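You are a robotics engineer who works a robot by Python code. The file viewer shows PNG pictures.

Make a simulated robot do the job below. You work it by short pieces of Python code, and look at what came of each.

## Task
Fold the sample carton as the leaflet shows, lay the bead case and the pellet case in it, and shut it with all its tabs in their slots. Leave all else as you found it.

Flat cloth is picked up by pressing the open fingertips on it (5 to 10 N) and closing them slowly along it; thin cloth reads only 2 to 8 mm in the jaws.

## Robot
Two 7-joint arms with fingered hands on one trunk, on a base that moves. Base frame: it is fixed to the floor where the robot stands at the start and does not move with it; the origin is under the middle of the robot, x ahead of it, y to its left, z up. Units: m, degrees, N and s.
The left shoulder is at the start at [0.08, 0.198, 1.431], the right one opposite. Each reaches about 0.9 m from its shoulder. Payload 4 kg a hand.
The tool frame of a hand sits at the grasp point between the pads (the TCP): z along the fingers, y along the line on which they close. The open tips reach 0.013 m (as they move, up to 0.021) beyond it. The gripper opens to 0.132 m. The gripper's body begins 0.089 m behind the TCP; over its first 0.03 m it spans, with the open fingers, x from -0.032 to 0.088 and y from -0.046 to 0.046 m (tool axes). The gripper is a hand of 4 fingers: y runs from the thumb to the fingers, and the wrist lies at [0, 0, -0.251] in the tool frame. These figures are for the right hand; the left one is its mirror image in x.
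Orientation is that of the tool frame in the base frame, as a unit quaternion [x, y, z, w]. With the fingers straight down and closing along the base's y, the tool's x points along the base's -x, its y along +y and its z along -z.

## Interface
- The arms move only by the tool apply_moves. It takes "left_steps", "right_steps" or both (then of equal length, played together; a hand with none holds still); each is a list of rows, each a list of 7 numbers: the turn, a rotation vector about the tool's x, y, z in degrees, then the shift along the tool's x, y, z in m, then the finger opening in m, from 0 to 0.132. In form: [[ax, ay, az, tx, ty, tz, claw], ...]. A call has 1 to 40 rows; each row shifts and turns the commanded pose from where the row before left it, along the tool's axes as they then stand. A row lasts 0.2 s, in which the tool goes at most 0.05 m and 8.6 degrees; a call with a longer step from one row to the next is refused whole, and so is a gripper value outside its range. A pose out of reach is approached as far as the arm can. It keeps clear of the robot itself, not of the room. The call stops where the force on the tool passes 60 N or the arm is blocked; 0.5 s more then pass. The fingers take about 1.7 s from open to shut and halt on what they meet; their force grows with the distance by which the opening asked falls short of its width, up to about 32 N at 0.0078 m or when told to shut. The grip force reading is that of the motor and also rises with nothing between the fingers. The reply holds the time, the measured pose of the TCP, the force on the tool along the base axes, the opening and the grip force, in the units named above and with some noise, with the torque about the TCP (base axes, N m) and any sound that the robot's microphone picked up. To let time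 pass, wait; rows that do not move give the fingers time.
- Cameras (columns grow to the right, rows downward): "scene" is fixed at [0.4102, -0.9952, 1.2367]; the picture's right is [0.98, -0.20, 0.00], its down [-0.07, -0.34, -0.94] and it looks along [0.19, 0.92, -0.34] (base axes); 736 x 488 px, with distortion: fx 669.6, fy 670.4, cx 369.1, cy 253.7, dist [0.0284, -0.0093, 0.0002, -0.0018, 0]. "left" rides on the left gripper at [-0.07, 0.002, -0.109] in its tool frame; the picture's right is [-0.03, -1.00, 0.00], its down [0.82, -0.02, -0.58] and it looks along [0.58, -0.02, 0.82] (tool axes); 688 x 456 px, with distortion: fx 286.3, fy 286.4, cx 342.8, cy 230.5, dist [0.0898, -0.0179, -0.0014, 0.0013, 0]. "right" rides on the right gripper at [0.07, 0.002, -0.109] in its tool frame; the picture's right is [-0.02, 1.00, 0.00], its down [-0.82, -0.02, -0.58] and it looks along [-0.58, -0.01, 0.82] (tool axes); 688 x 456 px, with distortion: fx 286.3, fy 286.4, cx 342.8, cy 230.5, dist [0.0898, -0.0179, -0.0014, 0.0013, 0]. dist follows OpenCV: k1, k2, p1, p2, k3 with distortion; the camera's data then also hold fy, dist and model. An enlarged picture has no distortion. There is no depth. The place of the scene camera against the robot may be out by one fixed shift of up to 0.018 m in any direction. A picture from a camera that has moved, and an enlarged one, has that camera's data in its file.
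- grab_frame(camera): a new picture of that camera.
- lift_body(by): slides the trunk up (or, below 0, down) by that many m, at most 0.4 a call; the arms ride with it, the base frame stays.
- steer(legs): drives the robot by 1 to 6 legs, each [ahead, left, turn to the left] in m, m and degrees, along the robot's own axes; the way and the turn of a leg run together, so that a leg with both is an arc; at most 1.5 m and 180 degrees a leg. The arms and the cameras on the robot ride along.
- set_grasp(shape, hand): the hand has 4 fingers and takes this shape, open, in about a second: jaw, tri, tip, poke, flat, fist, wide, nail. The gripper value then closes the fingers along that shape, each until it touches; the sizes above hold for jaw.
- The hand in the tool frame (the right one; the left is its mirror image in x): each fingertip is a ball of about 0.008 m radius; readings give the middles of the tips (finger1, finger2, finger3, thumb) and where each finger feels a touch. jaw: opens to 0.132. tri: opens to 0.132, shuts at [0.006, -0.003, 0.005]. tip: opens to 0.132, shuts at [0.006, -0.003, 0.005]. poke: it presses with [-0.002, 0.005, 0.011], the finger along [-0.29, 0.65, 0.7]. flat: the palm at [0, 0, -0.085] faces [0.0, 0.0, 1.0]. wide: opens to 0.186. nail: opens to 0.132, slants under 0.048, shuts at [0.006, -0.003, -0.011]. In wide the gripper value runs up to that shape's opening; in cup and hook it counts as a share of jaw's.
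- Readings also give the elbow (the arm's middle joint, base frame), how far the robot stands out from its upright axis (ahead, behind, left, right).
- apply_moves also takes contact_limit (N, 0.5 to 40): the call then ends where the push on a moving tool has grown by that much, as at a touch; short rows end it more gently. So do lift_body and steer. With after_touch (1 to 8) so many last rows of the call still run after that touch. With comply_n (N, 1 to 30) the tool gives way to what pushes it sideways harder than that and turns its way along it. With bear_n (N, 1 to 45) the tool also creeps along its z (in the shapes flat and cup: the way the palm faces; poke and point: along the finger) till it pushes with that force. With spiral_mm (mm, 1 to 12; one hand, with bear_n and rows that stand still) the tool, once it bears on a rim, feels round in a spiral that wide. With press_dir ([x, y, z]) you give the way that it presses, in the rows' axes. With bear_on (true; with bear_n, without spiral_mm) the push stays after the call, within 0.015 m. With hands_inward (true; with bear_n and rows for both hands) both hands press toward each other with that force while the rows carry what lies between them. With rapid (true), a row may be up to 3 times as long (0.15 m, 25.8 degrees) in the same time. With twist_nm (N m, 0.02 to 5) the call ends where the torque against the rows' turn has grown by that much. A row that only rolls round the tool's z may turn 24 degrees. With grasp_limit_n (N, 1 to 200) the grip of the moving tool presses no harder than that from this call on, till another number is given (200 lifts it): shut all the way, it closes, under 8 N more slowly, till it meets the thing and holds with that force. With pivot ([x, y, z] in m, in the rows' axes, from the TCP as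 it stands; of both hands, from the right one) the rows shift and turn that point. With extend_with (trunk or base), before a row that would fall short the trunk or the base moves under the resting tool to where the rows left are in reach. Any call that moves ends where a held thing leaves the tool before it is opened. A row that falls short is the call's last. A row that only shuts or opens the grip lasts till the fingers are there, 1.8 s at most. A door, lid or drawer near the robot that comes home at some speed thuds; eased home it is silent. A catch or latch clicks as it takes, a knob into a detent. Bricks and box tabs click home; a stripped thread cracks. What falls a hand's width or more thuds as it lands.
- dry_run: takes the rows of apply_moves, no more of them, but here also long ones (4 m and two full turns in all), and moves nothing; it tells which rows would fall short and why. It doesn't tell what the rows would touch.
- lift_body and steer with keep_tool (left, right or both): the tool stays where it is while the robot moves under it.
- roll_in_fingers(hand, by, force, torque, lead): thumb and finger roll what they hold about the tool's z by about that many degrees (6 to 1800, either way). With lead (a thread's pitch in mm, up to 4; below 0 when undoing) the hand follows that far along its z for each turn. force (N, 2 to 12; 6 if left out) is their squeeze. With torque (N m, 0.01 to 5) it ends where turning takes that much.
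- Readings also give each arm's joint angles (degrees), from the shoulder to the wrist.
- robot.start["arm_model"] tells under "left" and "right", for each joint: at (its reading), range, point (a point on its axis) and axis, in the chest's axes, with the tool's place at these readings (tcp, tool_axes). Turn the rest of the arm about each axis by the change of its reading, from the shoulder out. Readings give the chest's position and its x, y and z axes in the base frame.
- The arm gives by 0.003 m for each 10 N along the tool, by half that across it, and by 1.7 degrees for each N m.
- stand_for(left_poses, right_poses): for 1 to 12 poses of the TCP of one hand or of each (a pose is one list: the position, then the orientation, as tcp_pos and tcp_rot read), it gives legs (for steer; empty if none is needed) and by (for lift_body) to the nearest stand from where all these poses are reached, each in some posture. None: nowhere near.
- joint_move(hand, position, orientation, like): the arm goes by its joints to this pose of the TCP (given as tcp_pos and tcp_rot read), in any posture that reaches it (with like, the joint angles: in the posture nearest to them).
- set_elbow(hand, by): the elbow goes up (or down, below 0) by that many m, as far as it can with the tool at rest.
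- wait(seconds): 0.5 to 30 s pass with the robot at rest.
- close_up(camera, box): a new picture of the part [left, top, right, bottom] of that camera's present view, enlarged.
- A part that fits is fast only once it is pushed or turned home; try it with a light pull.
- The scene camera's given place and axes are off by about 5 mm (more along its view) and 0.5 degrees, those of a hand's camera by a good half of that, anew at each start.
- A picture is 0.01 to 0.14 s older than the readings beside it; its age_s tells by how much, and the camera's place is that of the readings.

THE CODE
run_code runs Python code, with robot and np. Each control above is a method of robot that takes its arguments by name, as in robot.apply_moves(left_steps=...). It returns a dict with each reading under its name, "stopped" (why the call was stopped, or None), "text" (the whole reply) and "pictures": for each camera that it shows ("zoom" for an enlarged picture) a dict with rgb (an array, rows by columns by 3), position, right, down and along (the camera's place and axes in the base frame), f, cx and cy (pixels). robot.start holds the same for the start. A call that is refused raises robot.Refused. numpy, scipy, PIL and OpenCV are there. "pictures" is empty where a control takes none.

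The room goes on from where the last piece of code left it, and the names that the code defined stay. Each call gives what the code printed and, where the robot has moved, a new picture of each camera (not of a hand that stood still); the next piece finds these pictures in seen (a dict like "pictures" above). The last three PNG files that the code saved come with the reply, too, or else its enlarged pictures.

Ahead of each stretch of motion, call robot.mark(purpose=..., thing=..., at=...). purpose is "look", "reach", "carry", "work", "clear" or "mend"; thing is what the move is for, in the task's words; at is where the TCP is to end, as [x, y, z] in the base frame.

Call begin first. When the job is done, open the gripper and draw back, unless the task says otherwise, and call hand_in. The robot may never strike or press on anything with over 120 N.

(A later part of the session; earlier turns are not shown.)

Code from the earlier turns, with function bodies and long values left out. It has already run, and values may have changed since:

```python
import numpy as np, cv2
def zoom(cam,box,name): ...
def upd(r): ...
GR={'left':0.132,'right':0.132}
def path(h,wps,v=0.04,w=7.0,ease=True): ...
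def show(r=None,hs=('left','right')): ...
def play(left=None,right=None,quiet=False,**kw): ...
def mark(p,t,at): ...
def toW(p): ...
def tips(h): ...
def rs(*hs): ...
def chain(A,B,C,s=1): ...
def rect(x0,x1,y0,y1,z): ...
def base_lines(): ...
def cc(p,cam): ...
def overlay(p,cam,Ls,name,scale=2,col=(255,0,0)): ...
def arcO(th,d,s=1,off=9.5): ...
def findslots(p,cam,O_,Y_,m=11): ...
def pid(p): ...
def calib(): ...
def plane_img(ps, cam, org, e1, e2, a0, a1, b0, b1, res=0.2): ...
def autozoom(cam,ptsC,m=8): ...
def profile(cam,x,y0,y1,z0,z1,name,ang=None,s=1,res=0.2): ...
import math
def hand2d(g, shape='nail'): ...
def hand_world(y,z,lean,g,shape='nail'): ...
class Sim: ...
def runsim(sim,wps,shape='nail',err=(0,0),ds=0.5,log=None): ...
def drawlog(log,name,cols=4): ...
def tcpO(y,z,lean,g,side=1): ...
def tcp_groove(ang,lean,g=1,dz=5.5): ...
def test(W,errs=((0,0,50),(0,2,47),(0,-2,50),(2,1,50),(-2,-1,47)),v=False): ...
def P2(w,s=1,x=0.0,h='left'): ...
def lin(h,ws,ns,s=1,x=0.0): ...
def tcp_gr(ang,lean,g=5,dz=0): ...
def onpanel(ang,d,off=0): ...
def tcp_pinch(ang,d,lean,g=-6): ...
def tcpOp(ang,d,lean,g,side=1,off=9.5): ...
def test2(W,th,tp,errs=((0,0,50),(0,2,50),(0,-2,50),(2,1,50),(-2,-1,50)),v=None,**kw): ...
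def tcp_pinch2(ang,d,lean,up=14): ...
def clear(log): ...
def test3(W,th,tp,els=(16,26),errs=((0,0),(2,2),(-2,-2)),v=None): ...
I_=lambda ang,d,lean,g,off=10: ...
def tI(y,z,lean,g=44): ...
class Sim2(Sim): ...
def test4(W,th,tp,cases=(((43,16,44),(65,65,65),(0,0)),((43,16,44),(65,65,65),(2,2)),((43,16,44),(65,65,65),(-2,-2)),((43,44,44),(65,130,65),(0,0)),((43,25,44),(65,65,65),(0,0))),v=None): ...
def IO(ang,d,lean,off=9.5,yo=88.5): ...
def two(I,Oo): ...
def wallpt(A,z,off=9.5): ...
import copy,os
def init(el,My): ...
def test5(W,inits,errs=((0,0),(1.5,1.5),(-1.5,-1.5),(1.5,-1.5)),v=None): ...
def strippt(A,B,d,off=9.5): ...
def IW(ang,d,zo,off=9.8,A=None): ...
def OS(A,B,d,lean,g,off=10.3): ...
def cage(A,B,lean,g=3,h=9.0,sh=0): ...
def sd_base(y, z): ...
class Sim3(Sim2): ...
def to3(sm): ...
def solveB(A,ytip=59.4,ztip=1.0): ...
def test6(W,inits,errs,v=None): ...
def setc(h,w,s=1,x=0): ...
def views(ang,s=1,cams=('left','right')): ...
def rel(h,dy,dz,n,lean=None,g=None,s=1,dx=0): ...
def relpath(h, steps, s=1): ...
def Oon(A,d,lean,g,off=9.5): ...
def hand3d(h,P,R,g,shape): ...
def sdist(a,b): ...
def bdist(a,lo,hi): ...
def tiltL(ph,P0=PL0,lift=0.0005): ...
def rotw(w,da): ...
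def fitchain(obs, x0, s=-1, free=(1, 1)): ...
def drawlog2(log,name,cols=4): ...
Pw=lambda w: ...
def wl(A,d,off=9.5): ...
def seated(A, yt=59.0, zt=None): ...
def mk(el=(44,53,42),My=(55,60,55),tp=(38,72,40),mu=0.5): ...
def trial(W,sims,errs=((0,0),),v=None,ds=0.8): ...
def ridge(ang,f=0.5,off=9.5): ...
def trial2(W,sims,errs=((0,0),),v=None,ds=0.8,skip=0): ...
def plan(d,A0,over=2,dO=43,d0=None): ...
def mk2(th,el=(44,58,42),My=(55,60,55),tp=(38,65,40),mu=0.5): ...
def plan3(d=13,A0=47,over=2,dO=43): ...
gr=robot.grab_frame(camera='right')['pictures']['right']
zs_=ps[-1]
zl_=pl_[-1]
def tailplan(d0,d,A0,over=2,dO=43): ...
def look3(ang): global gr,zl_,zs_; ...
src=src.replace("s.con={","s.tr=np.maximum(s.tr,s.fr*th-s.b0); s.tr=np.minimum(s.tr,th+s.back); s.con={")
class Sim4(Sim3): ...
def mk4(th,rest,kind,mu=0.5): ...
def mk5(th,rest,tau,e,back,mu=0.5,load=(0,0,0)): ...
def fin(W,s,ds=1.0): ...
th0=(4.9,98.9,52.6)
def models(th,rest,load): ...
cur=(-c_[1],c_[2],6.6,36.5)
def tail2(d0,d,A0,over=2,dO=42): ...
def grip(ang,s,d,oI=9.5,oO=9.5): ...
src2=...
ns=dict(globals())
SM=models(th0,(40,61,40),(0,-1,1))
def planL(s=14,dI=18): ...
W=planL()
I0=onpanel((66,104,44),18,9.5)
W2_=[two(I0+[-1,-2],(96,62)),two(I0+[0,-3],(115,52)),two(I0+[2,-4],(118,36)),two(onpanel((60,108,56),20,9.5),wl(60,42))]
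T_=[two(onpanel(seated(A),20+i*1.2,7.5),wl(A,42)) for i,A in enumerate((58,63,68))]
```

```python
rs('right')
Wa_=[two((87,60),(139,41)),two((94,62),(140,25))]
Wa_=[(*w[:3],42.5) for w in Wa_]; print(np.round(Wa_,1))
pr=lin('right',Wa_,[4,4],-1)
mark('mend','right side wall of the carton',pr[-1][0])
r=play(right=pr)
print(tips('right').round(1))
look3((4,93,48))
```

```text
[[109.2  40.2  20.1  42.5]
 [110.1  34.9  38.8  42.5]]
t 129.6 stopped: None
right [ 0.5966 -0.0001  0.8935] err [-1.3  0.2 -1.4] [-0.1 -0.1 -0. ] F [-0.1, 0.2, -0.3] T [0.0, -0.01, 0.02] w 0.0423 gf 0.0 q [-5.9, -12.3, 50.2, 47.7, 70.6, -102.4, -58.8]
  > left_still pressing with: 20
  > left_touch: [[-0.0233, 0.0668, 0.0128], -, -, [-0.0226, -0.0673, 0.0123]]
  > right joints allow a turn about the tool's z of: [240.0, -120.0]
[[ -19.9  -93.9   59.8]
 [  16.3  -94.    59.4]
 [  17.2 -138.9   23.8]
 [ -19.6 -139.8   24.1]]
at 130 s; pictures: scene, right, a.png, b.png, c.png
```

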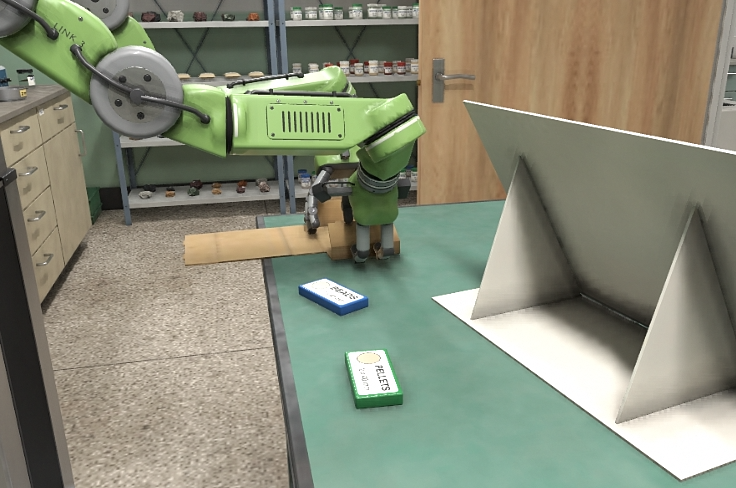

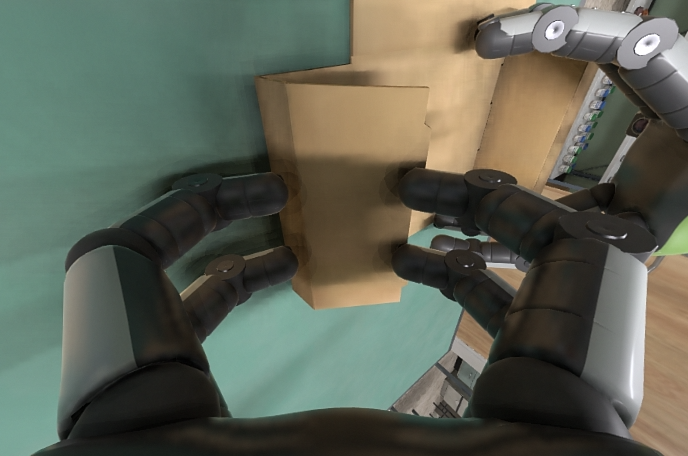

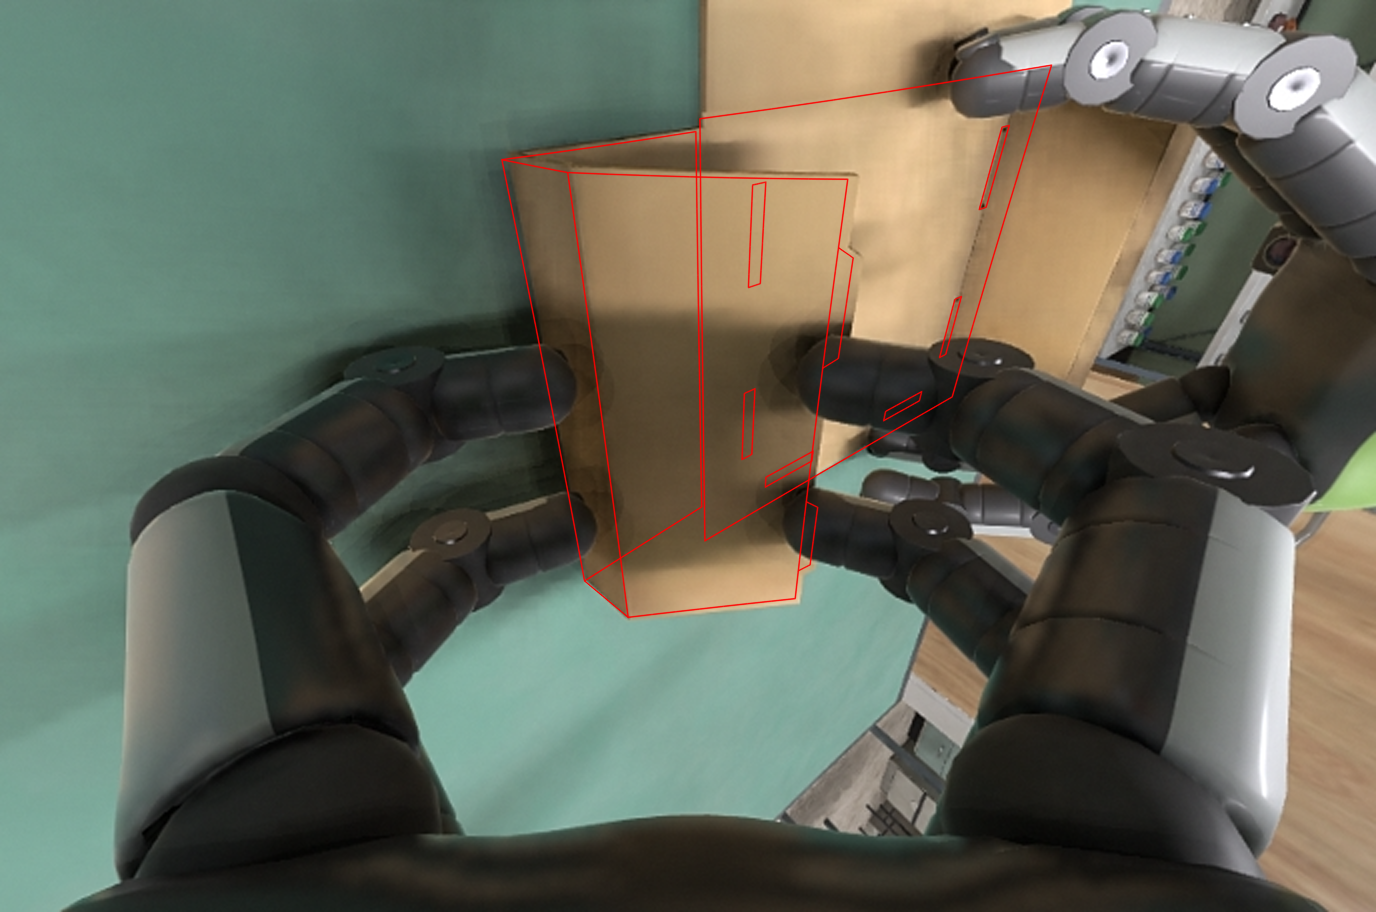

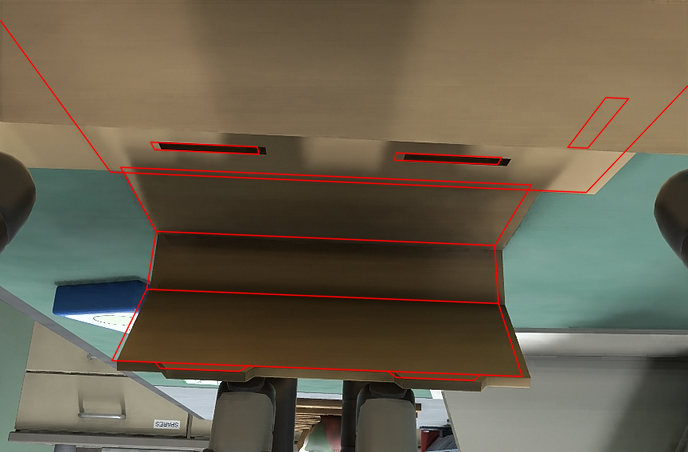

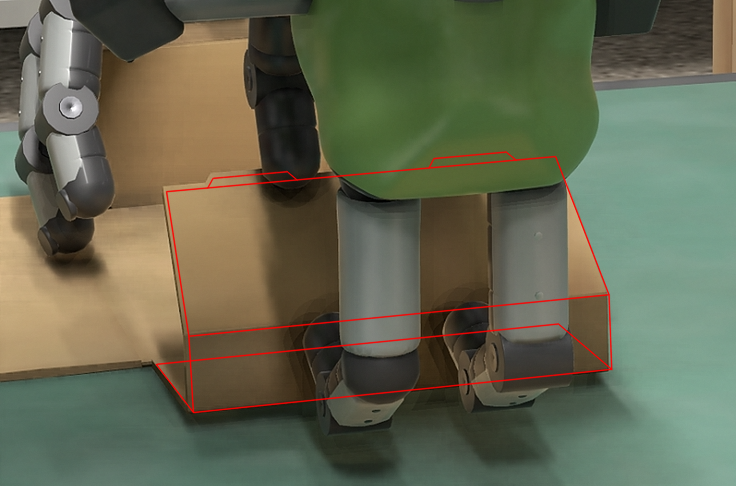

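```python
O=toW([0,0.001,0]); rs('right')
Wb_=[(W[3][0],W[3][1]+1,W[3][2]-1,42.5)]+W[4:7]
pr=lin('right',Wb_,[2,4,4,4],-1)
mark('work','right side wall of the carton',pr[-1][0])
r=play(right=pr)
print(tips('right').round(1))
look3((54,102,40))
```

```text
t 133.0 stopped: None
right [0.5938 0.0277 0.9076] err [-2.5  1.8  1.8] [ 0.   0.1 -0.2] F [0.0, -1.3, 1.4] T [0.02, 0.0, -0.01] w 0.0148 gf 0.0 q [-27.5, -7.1, 56.6, 43.9, 40.7, -111.3, -29.2]
  > left_still pressing with: 20
  > left_touch: [[-0.0229, 0.0689, 0.0134], -, -, [-0.0227, -0.0658, 0.0107]]
  > right_touch: [-, -, [-0.0197, -0.0103, -0.0031], -]
  > right joints allow a turn about the tool's z of: [210.0, -150.0]
[[-20.8 -69.2  60. ]
 [ 16.2 -67.9  60.1]
 [ 15.1 -98.7  56.5]
 [-20.3 -99.   57. ]]
at 133 s; pictures: scene, right, a.png, b.png, c.png
```

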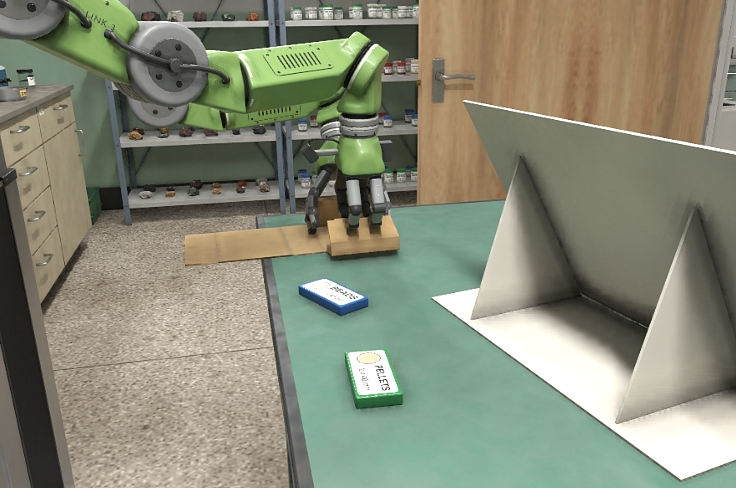

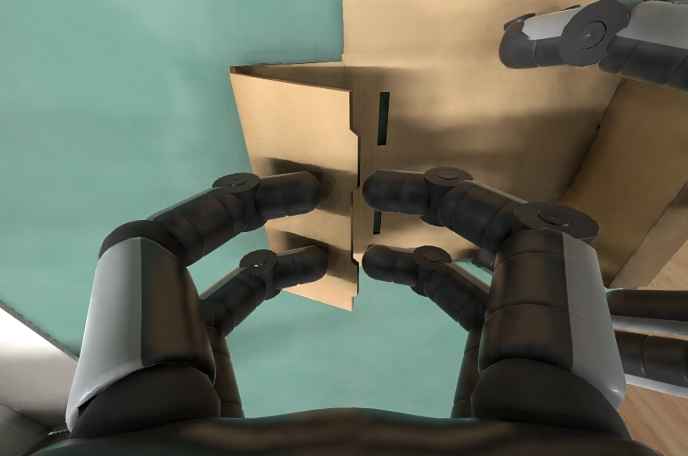

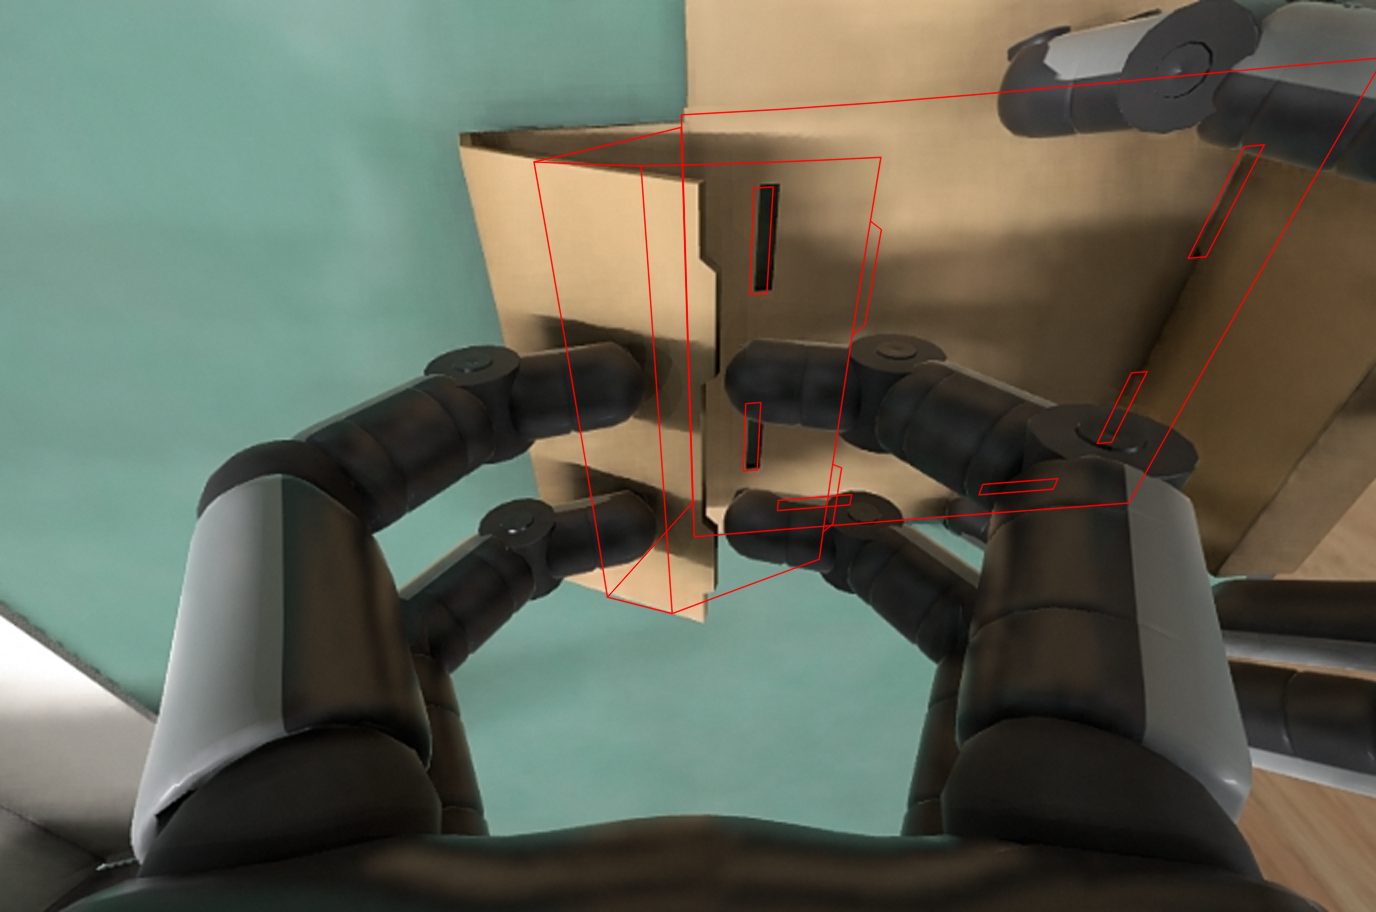

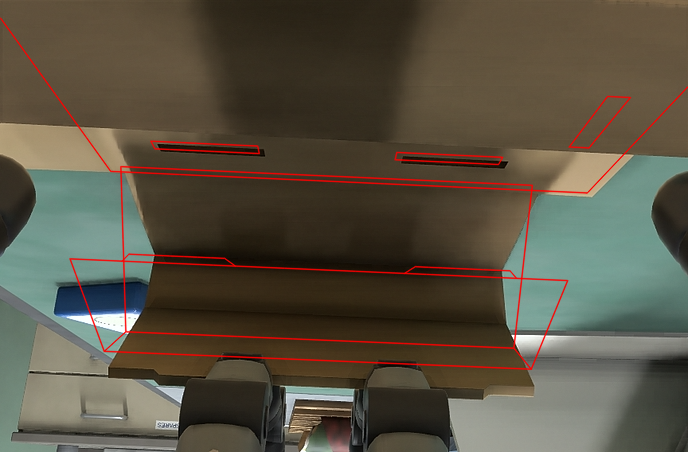

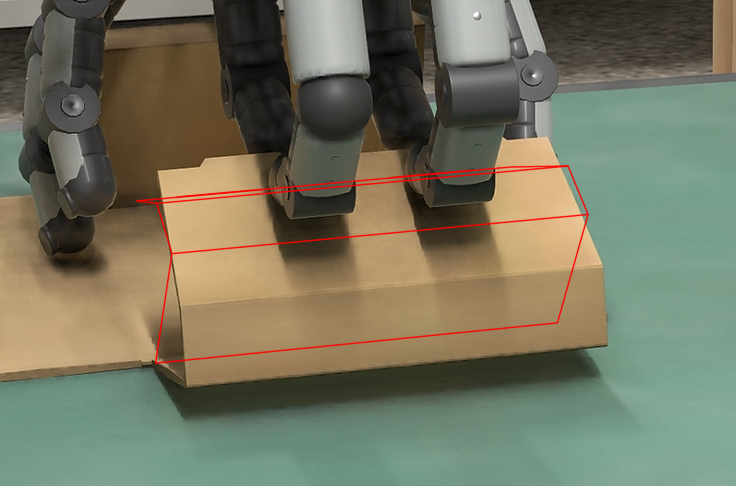

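```python
obs=[(gr,'right',1,-56,1.5,230,67),(gr,'right',3,-53,1.5,349,91),(gr,'right',0,-56,-1,342,62),(gr,'right',3,53,1.5,352,310),
     (zs_,'scene',1,-56,1.5,186,386),(zs_,'scene',1,56,1.5,606,346),(zs_,'scene',2,-56,1.5,181,306),(zs_,'scene',2,56,1.5,602,266),(zs_,'scene',3,-53,1.5,158,171),(zs_,'scene',3,53,1.5,549,138),(zl_,'left',3,-53,1.5,110,377),(zl_,'left',3,53,1.5,534,393)]
x_,f_=fitchain(obs,(12,86,43)); print(x_,f_); print(chain(*x_[:3]).round(1))
A4=[(111,33.5,38.8,42.5)]+Wb_[:-1]+[(83.5,47.5,5,15)]
out=[]
for (tau,e,back) in[(10,5,-6),(14,2,-6),(6,5,-4),(19,10,5),(14,10,-6),(10,10,-12)]:
    for mu in(0.15,0.25,0.4):
        a,s_=fin(A4,mk5((5,94,47),(40,61,40),tau,e,back,mu,load=(0,-1,0))); print((tau,e,back,mu),a)
```

```text
[11.7 91.7 46.9 -0.7  1.4] [-0.8  0.5 -0.5  1.4  1.2 -0.3  0.1 -0.3  0.6  0.8  0.2  0.   0.1 -0.3
 -0.2 -0.5 -0.1 -0.2 -1.1 -0.7 -1.9 -1.  -1.5 -0.7 -0.1  0.1]
[[ 79.    1.5]
 [127.   11.4]
 [122.3  30.9]
 [ 81.5  54.2]
 [ 78.9  55.7]]
(10, 5, -6, 0.15) [35. 95. 43.]
(10, 5, -6, 0.25) [59. 97. 40.]
(10, 5, -6, 0.4) [59. 97. 40.]
(14, 2, -6, 0.15) [40. 98. 41.]
(14, 2, -6, 0.25) [ 54. 100.  40.]
(14, 2, -6, 0.4) [57. 99. 40.]
(6, 5, -4, 0.15) [ 51. 101.  40.]
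(6, 5, -4, 0.25) [60. 97. 40.]
(6, 5, -4, 0.4) [60. 97. 40.]
(19, 10, 5, 0.15) [ 7. 92. 47.]
(19, 10, 5, 0.25) [28. 96. 45.]
(19, 10, 5, 0.4) [57. 99. 41.]
(14, 10, -6, 0.15) [19. 95. 50.]
(14, 10, -6, 0.25) [ 51. 101.  41.]
(14, 10, -6, 0.4) [59. 98. 41.]
(10, 10, -12, 0.15) [19. 94. 51.]
(10, 10, -12, 0.25) [58. 98. 40.]
(10, 10, -12, 0.4) [59. 97. 40.]
at 133 s; pictures: none, as the robot has not moved
```

```python
def tJ(p,lean,g,side=1):
    a=math.radians(lean); t=side*(g/2+8); return (p[0]-t*math.cos(a)+5*math.sin(a),p[1]+t*math.sin(a)+5*math.cos(a),lean,g)
def twoJ(I,Oo):
    I=np.array(I,float);Oo=np.array(Oo,float); d=Oo-I; lean=-math.degrees(math.atan2(d[1],d[0])); return tJ(Oo,lean,np.hypot(*d)-16)
def pol(r_,a): return np.array([79+r_*math.cos(math.radians(a)),1.5+r_*math.sin(math.radians(a))])
def trialJ(W,sims,errs=((0,0),),v=None,ds=1.0,skip=0,ret=False):
    R_=[]
    for k,s0 in enumerate(sims):
        for er in errs:
            sim=copy.deepcopy(s0); log=[]; sim.c=hand_world(*W[0],'jaw'); sim.ft={}; sim.N={}
            Wk=[W[0]]+[(w[0]+er[0],w[1]+er[1],w[2],w[3]) for w in W[1:]]; s=''
            for a_,b_ in zip(Wk[:-1],Wk[1:]):
                res=runsim(sim,[a_,b_],shape='jaw',log=log,ds=ds); tip=sim.frames(sim.th)[1]
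                if len(log)>skip: s+=' %d/%d/%d'%tuple(res[0][0])+('(%.0f,%.1f|%.0f)'%(*tip,max([0]+list(sim.con.values()))) if tip[1]<12 else '')
            R_.append(sim)
            if not ret: print(k,er,s)
            if v and k==0 and er==errs[0]: drawlog2(log,v,4)
    if ret: return R_
MODS=[(10,5,-6,0.25),(14,10,-6,0.12),(19,10,5,0.2),(6,5,-4,0.6),(14,2,-6,0.5)]
SM=models((11.7,61,40),(40,61,40),(0,-1,-1))
WJ=[tJ((146,11),33,96),tJ((137,10.5),33,96),tJ(pol(56,20),36,96),tJ(pol(52,31),40,96),tJ(wl(52,44),44,90),tJ(wl(66,42),46,66),twoJ(onpanel((68,61,40),22,10),wl(68,42))]
print(np.round(WJ,1).tolist()); print([round(float((hand_world(*w,'jaw')[:,1]-hand_world(*w,'jaw')[:,2]).min())) for w in WJ])
def tailJ(d,A0,over=2,dO=42):
    W=[twoJ(onpanel((A0+5,82,52),d,9.5),wl(A0+5,dO)),twoJ(onpanel((A0+1,104,62),d,9.5),wl(A0+1,dO))]
    for i,A in enumerate((A0,A0+5,A0+10)):
        s_=seated(A); W.append(twoJ(onpanel(s_,d+i*1.2,9.5-over),wl(A,dO)))
    return W
T_=tailJ(20,57); print(np.round(T_,1).tolist())
trialJ(WJ+T_,SM,errs=((0,0),(2,1),(-2,-1),(-1,2)),v='a.png')
```

```text
[[101.8, 45.7, 33.0, 96.0], [92.8, 45.2, 33.0, 96.0], [89.3, 57.6, 36.0, 96.0], [83.9, 68.1, 40.0, 96.0], [78.9, 70.7, 44.0, 90.0], [79.9, 69.0, 46.0, 66.0], [87.9, 60.2, 45.8, 39.2]]
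[1, 1, 11, 19, 21, 27, 28]
[[88.1, 51.4, 31.1, 34.4], [88.2, 42.0, 12.8, 29.5], [89.2, 36.1, -1.3, 25.2], [85.9, 37.1, -5.6, 25.7], [82.5, 37.7, -9.9, 26.1]]
0 (0, 0)  12/61/40 27/61/40 41/61/40 52/61/40 66/61/40 68/61/40 62/83/49 58/108/55 56/121/59(59,1.1|10) 61/117/63(59,0.8|9) 66/113/68(59,0.6|9)
0 (2, 1)  12/61/40 23/62/40 39/61/40 51/61/40 64/61/40 66/61/40 60/83/49 56/108/55 55/123/58(59,1.1|12) 60/119/61(59,0.8|12) 64/115/66(59,0.6|12)
0 (-2, -1)  14/61/40 28/61/40 42/61/40 53/61/40 68/61/40 70/61/40 64/84/49 60/108/55 58/120/61(59,1.1|8) 63/115/65(59,0.8|7) 68/111/70(59,0.6|6)
0 (-1, 2)  14/61/40 29/61/40 43/61/40 54/61/40 68/61/40 70/61/40 64/80/48 60/106/54 59/119/62(59,1.0|6) 64/115/66(59,0.8|6) 69/111/70(59,0.5|6)
1 (0, 0)  12/61/40 27/61/40 41/61/40 52/61/40 66/61/40 68/61/40 62/82/52 58/105/59 56/121/60(59,1.2|10) 61/117/63(59,0.8|9) 66/113/68(59,0.6|9)
1 (2, 1)  12/61/40 23/62/40 39/61/40 51/61/40 64/61/40 66/61/40 60/81/52 56/106/59 55/123/58(59,1.2|12) 60/119/62(59,0.9|12) 64/115/66(59,0.6|12)
1 (-2, -1)  14/61/40 28/61/40 42/61/40 53/61/40 68/61/40 70/61/40 64/82/52 59/105/59 58/119/61(59,1.1|8) 63/115/65(59,0.8|7) 68/111/70(59,0.6|6)
1 (-1, 2)  14/61/40 29/61/40 43/61/40 54/61/40 68/61/40 70/61/40 64/79/50 60/103/58 59/119/62(59,1.1|6) 64/115/66(59,0.8|6) 69/111/70(59,0.6|6)
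2 (0, 0)  12/61/40 27/61/40 41/61/40 52/61/40 66/61/40 68/61/40 62/82/52 58/107/57 56/122/58(59,1.1|10) 61/118/62(59,0.7|9) 66/113/67(59,0.5|9)
2 (2, 1)  12/61/40 23/62/40 39/61/40 51/61/40 64/61/40 66/61/40 60/81/51 56/107/56 55/124/56(58,1.1|12) 60/120/60(59,0.8|12) 64/116/65(59,0.5|12)
2 (-2, -1)  14/61/40 28/61/40 42/61/40 53/61/40 68/61/40 70/61/40 64/82/52 59/106/57 58/120/60(59,1.0|8) 63/116/65(59,0.7|7) 68/111/69(59,0.5|6)
2 (-1, 2)  14/61/40 29/61/40 43/61/40 54/61/40 68/61/40 70/61/40 64/79/50 60/104/56 59/120/60(58,1.1|7) 64/116/64(58,0.8|6) 69/112/68(59,0.5|6)
3 (0, 0)  12/61/40 25/57/40 41/58/40 52/59/40 66/59/40 68/60/41 63/83/49 58/108/56 56/122/59(59,1.1|10) 61/118/63(59,0.7|9) 66/113/68(59,0.5|9)
3 (2, 1)  12/61/40 21/66/40 33/61/40 51/60/40 64/60/40 66/60/40 60/82/49 56/108/56 55/123/57(59,1.1|12) 60/119/61(59,0.7|12) 64/115/65(59,0.4|12)
3 (-2, -1)  14/61/40 28/61/40 42/61/40 53/61/40 68/61/40 70/61/40 66/84/49 60/107/56 58/120/61(59,1.1|8) 63/116/65(59,0.7|7) 68/111/70(59,0.5|6)
3 (-1, 2)  14/61/40 28/56/40 43/58/40 54/58/40 68/58/40 70/58/40 65/80/49 60/105/55 59/120/60(58,1.1|7) 64/116/64(58,0.7|7) 69/112/68(59,0.4|6)
4 (0, 0)  12/61/40 26/59/40 41/59/40 52/59/40 66/59/40 68/60/41 62/86/44 58/114/45 56/131/41(52,3.2|16) 61/126/45(52,2.6|26) 65/120/52(52,2.3|30)
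4 (2, 1)  12/61/40 21/63/40 39/60/40 51/60/40 64/60/40 66/60/40 60/83/47 56/112/48 54/130/42(53,3.2|16) 59/126/46(53,2.6|26) 63/120/53(53,2.4|28)
4 (-2, -1)  14/61/40 28/61/40 42/61/40 53/61/40 68/61/40 70/61/40 65/87/44 61/115/44 57/130/41(52,3.2|16) 62/125/46(52,2.7|25) 67/118/54(52,2.4|28)
4 (-1, 2)  14/61/40 29/59/40 43/59/40 54/59/40 68/59/40 70/59/40 64/82/45 61/111/45 59/128/42(52,3.5|14) 63/124/46(51,2.9|19) 68/117/53(51,2.6|24)
at 133 s; pictures: a.png
```

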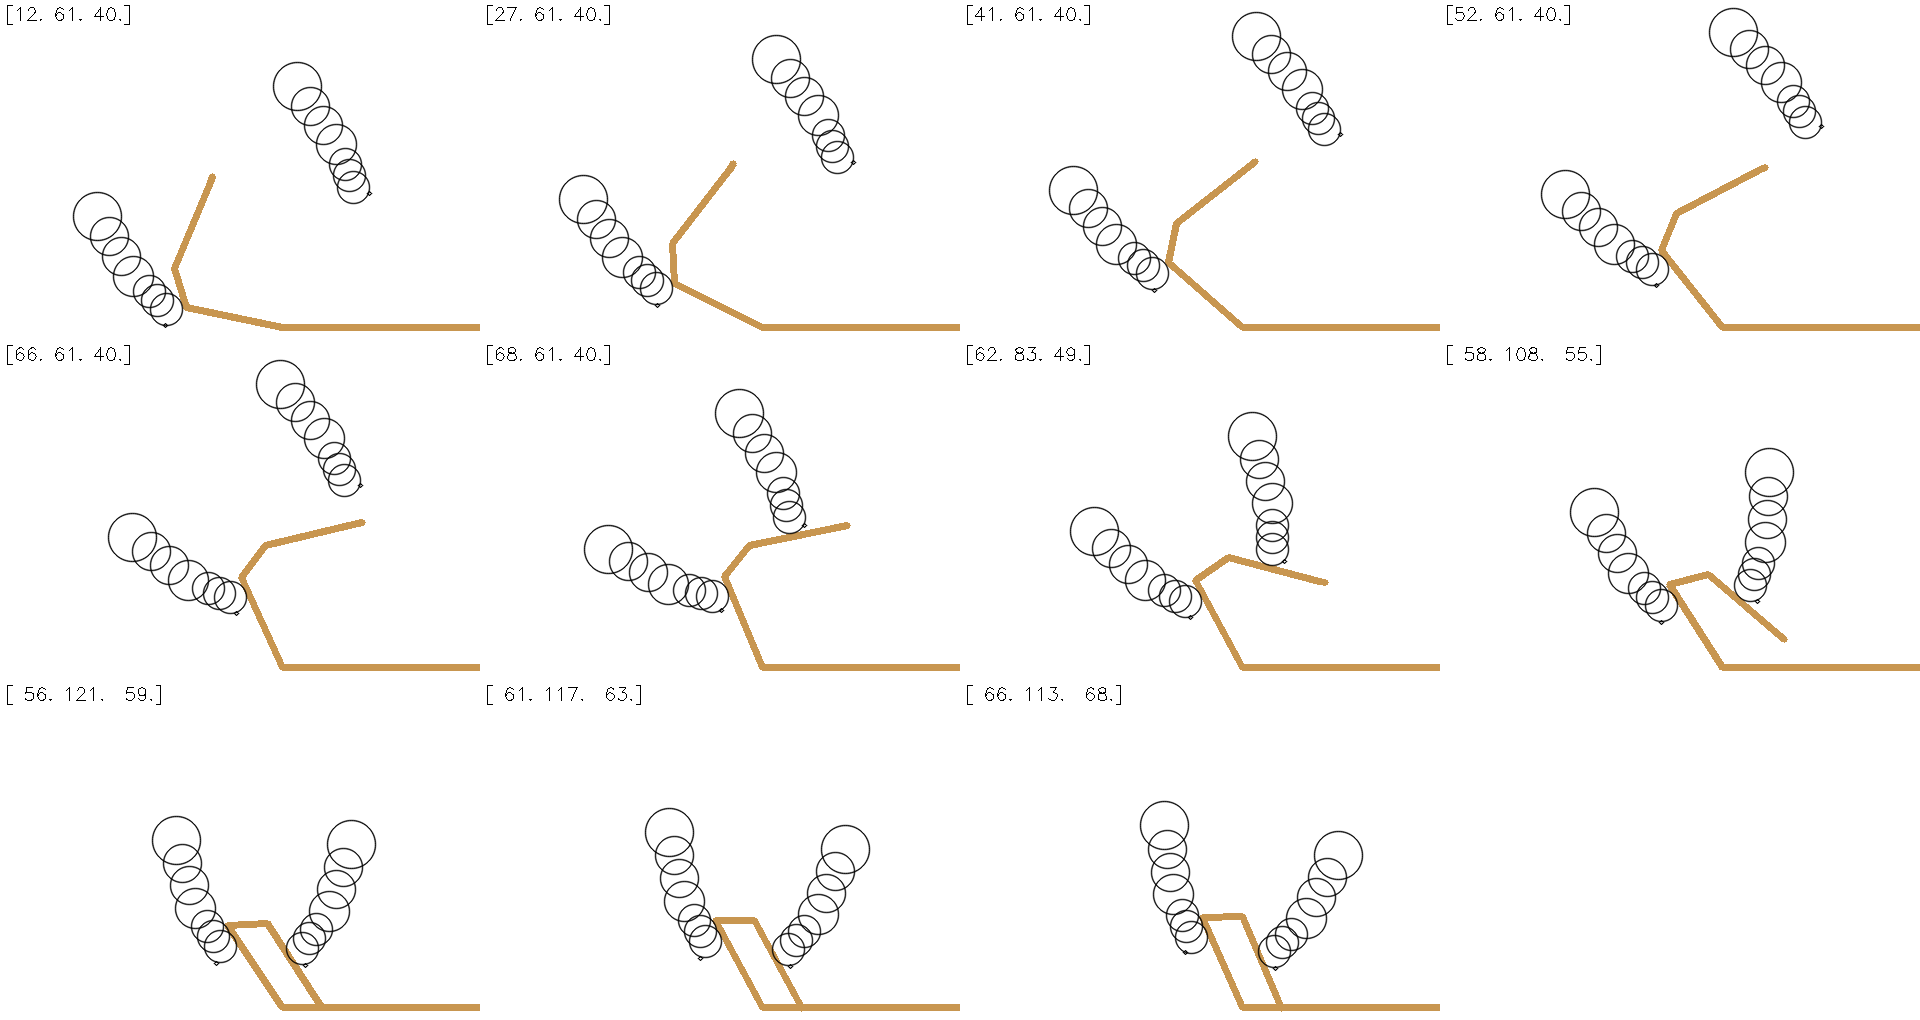

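```python
rs('right')
pr=lin('right',[(92,58,14,32),(106,68,25,60),(122,72,33,110)],[3,3,4],-1)
mark('mend','right side wall of the carton',Pw(tJ((146,13),33,96))[0])
r=play(right=pr,quiet=True); print(r['stopped'])
r=upd(robot.set_grasp(shape='jaw',hand='right')); GR['right']=0.132
rs('right')
pr=path('right',[(*Pw(tJ((147,14),33,96)),4)])
r=play(right=pr)
print(tips('right').round(1))
look3((12,61,40))
```

```text
None
t 138.4 stopped: None
right [0.5969 0.0075 0.9087] err [-0.5 -0.5  0. ] [-0.1  0.2 -0.1] F [0.6, 0.0, -0.4] T [0.0, 0.01, -0.01] w 0.0992 gf 10.1 q [-9.9, -14.1, 55.0, 48.6, 65.4, -104.1, -51.7]
  > left_still pressing with: 20
  > left_touch: [[-0.0228, 0.0691, 0.0133], -, -, [-0.022, -0.0651, 0.0117]]
  > right joints allow a turn about the tool's z of: [240.0, -130.0]
[[ -18.4  -53.1   73.8]
 [  17.8  -53.6   75.1]
 [  17.  -147.1   14.3]
 [ -17.8 -150.2   12.2]]
at 138 s; pictures: scene, right, a.png, b.png, c.png
```

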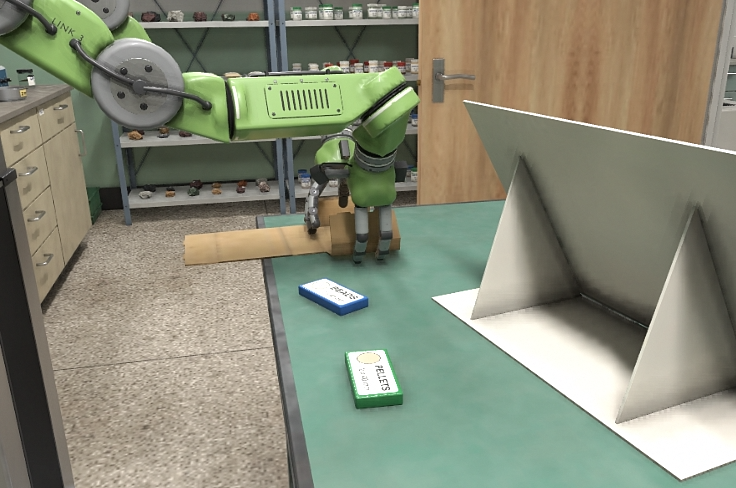

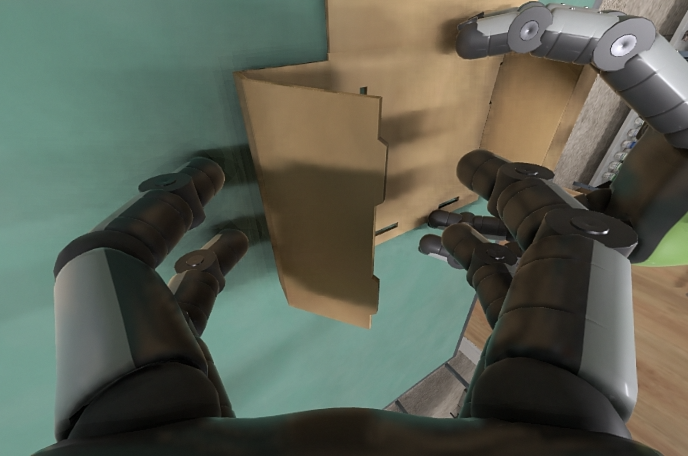

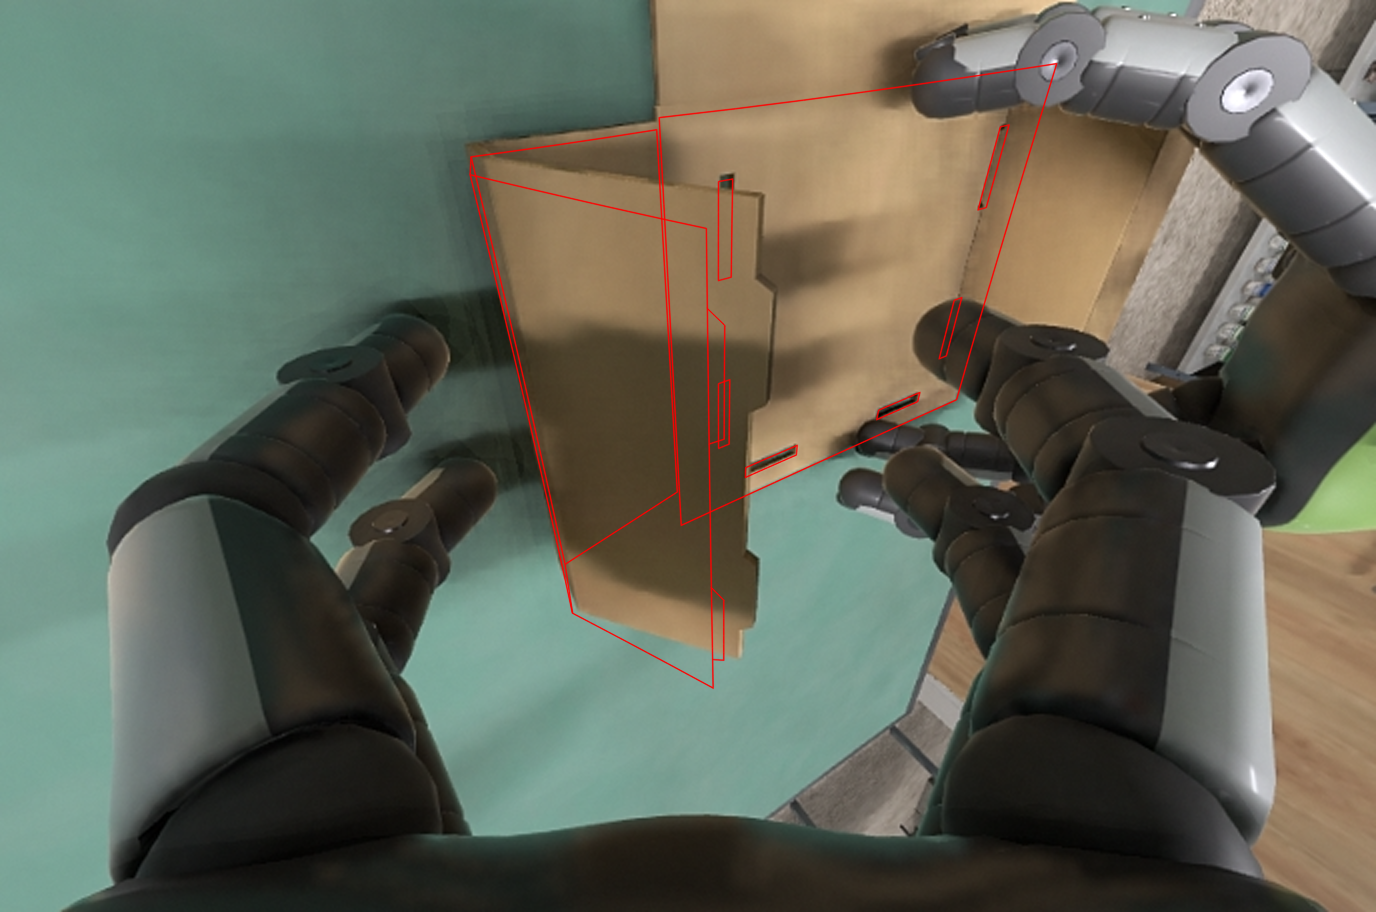

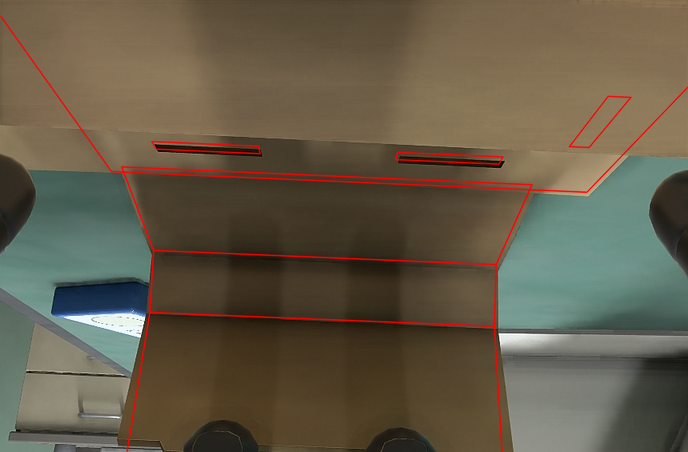

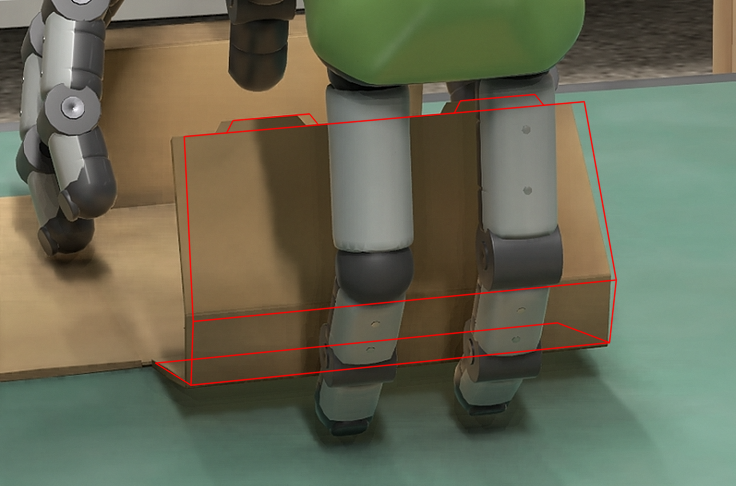

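```python
rs('right')
pr=lin('right',[tJ((142,10.5),33,96),tJ((136.5,10.3),33,96),tJ(pol(55.5,19),36,96),tJ(pol(52,30),40,96)],[2,2,3,3],-1)
mark('work','right side wall of the carton',pr[-1][0])
r=play(right=pr)
print(tips('right').round(1))
look3((40,70,44))
```

```text
t 140.9 stopped: None
right [0.5981 0.0237 0.9265] err [ 1.8 -2.7 -0.8] [-0.9  0.2 -0.2] F [0.1, -6.4, -0.2] T [-0.27, 0.04, 0.02] w 0.096 gf 0.0 q [-8.9, -14.0, 55.5, 48.3, 71.8, -104.3, -52.7]
  > left_still pressing with: 20
  > left_touch: [[-0.0227, 0.0684, 0.0133], -, -, [-0.0216, -0.0639, 0.0109]]
  > right_touch: [-, -, [-0.018, -0.0515, 0.0093], [0.0175, -0.053, 0.0089]]
  > right joints allow a turn about the tool's z of: [240.0, -130.0]
[[ -16.   -41.5   97.5]
 [  20.   -40.7   98.1]
 [  19.1 -128.8   26.7]
 [ -16.8 -127.3   25.9]]
at 141 s; pictures: scene, right, a.png, b.png, c.png
```

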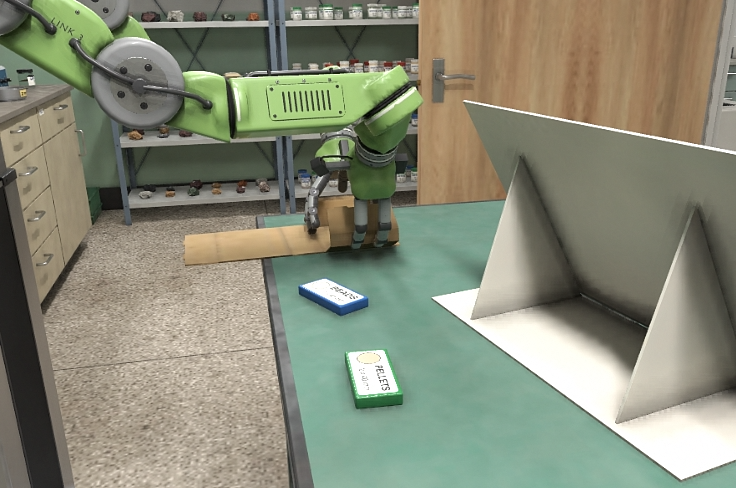

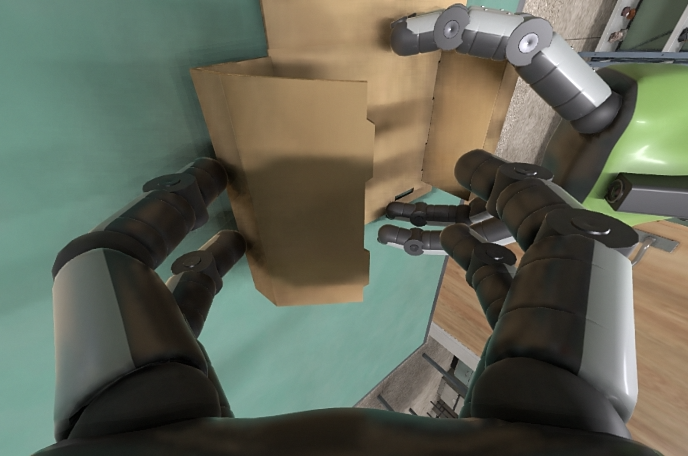

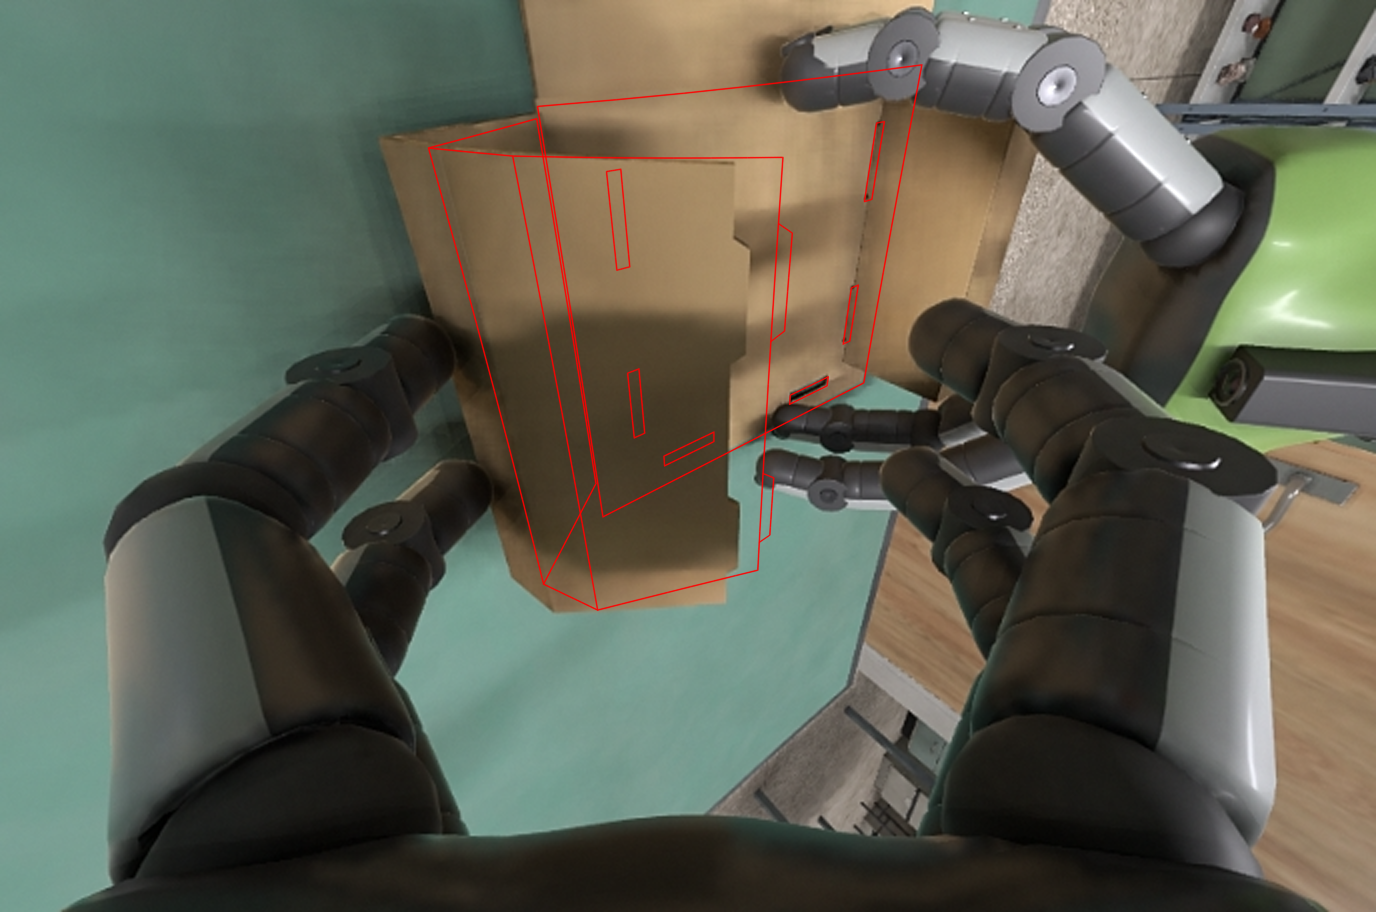

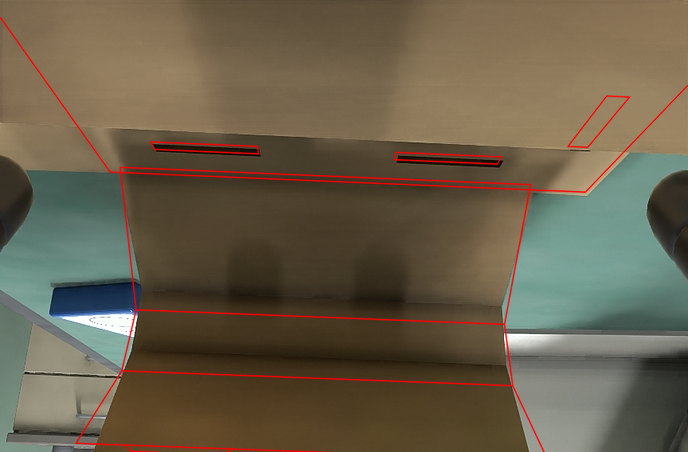

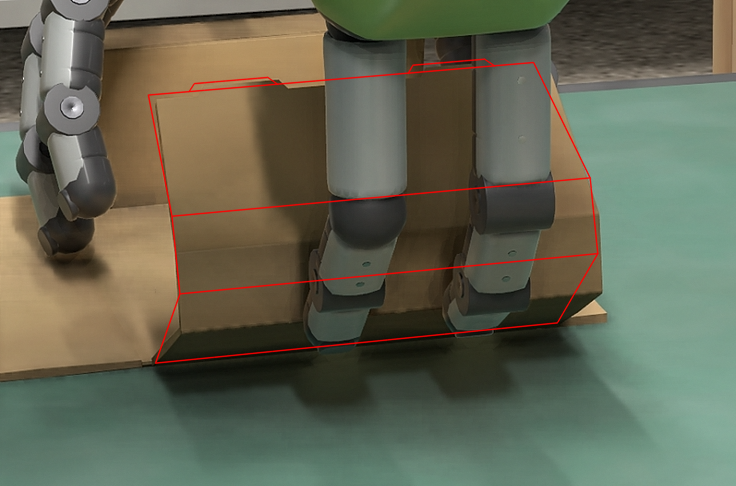

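```python
r=upd(robot.wait(seconds=1.0)); show(r); print(tips('right').round(1))
zr=zoom('right',[170,30,400,182],'a.png')
zs2=zoom('scene',[310,205,410,271],'b.png')
obs=[(gr,'right',1,-56,1.5,191,69),(gr,'right',2,-56,1.5,221,73),(gr,'right',3,-53,1.5,367,81),(gr,'right',0,-56,-1,268,57),(gr,'right',3,53,1.5,363,301),(gr,'right',2,56,1.5,276,305),(gr,'right',1,56,1.5,256,288),
     (zs_,'scene',1,-56,1.5,180,330),(zs_,'scene',1,56,1.5,602,291),(zs_,'scene',2,-56,1.5,175,248),(zs_,'scene',2,56,1.5,598,211),(zs_,'scene',3,-53,1.5,158,98)]
x_,f_=fitchain(obs,(29,70,44)); print(x_,f_); print(chain(*x_[:3]).round(1))
```

```text
t 141.9 stopped: None
left [0.5941 0.1141 0.8844] err [ 3.8  1.2 -1.8] [0.6 1.4 0.2] F [0.1, -0.2, 19.6] T [0.21, 1.01, -0.02] w 0.1119 gf 0.1 q [8.4, 1.0, 12.6, 82.0, 75.4, -121.4, -138.3]
right [0.5983 0.0233 0.9267] err [ 2.  -3.1 -0.6] [-1.   0.2 -0.2] F [-0.3, -6.2, 1.4] T [-0.35, -0.01, 0.0] w 0.0957 gf 0.0 q [-8.9, -14.0, 55.6, 48.3, 71.7, -104.5, -52.5]
  > left_mean force: [0.48, 1.18, 20.36]
  > left_still pressing with: 20
  > left_touch: [[-0.0228, 0.0683, 0.013], -, -, [-0.0215, -0.0648, 0.0109]]
  > right_mean force: [-0.29, -5.98, 1.35]
  > right_touch: [-, -, [-0.018, -0.0515, 0.0088], [0.0175, -0.0508, 0.0087]]
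[[ -15.8  -41.9   97.6]
 [  20.2  -41.    98.2]
 [  19.4 -127.6   27.4]
 [ -16.5 -128.3   27.4]]
[29.3 69.1 42.3 -1.1  1. ] [-2.  -0.1 -1.4  1.3  0.7  0.7  2.3 -0.8  0.8 -0.6  1.5  0.8 -0.1 -0.6
  0.2  0.2 -0.7 -0.4  0.2  0.1 -0.5 -0.6 -1.  -0.6 -0.1  0.1]
[[ 79.    1.5]
 [121.7  25.5]
 [118.8  45.3]
 [ 82.4  75. ]
 [ 80.1  76.9]]
at 142 s; pictures: scene, a.png, b.png
```

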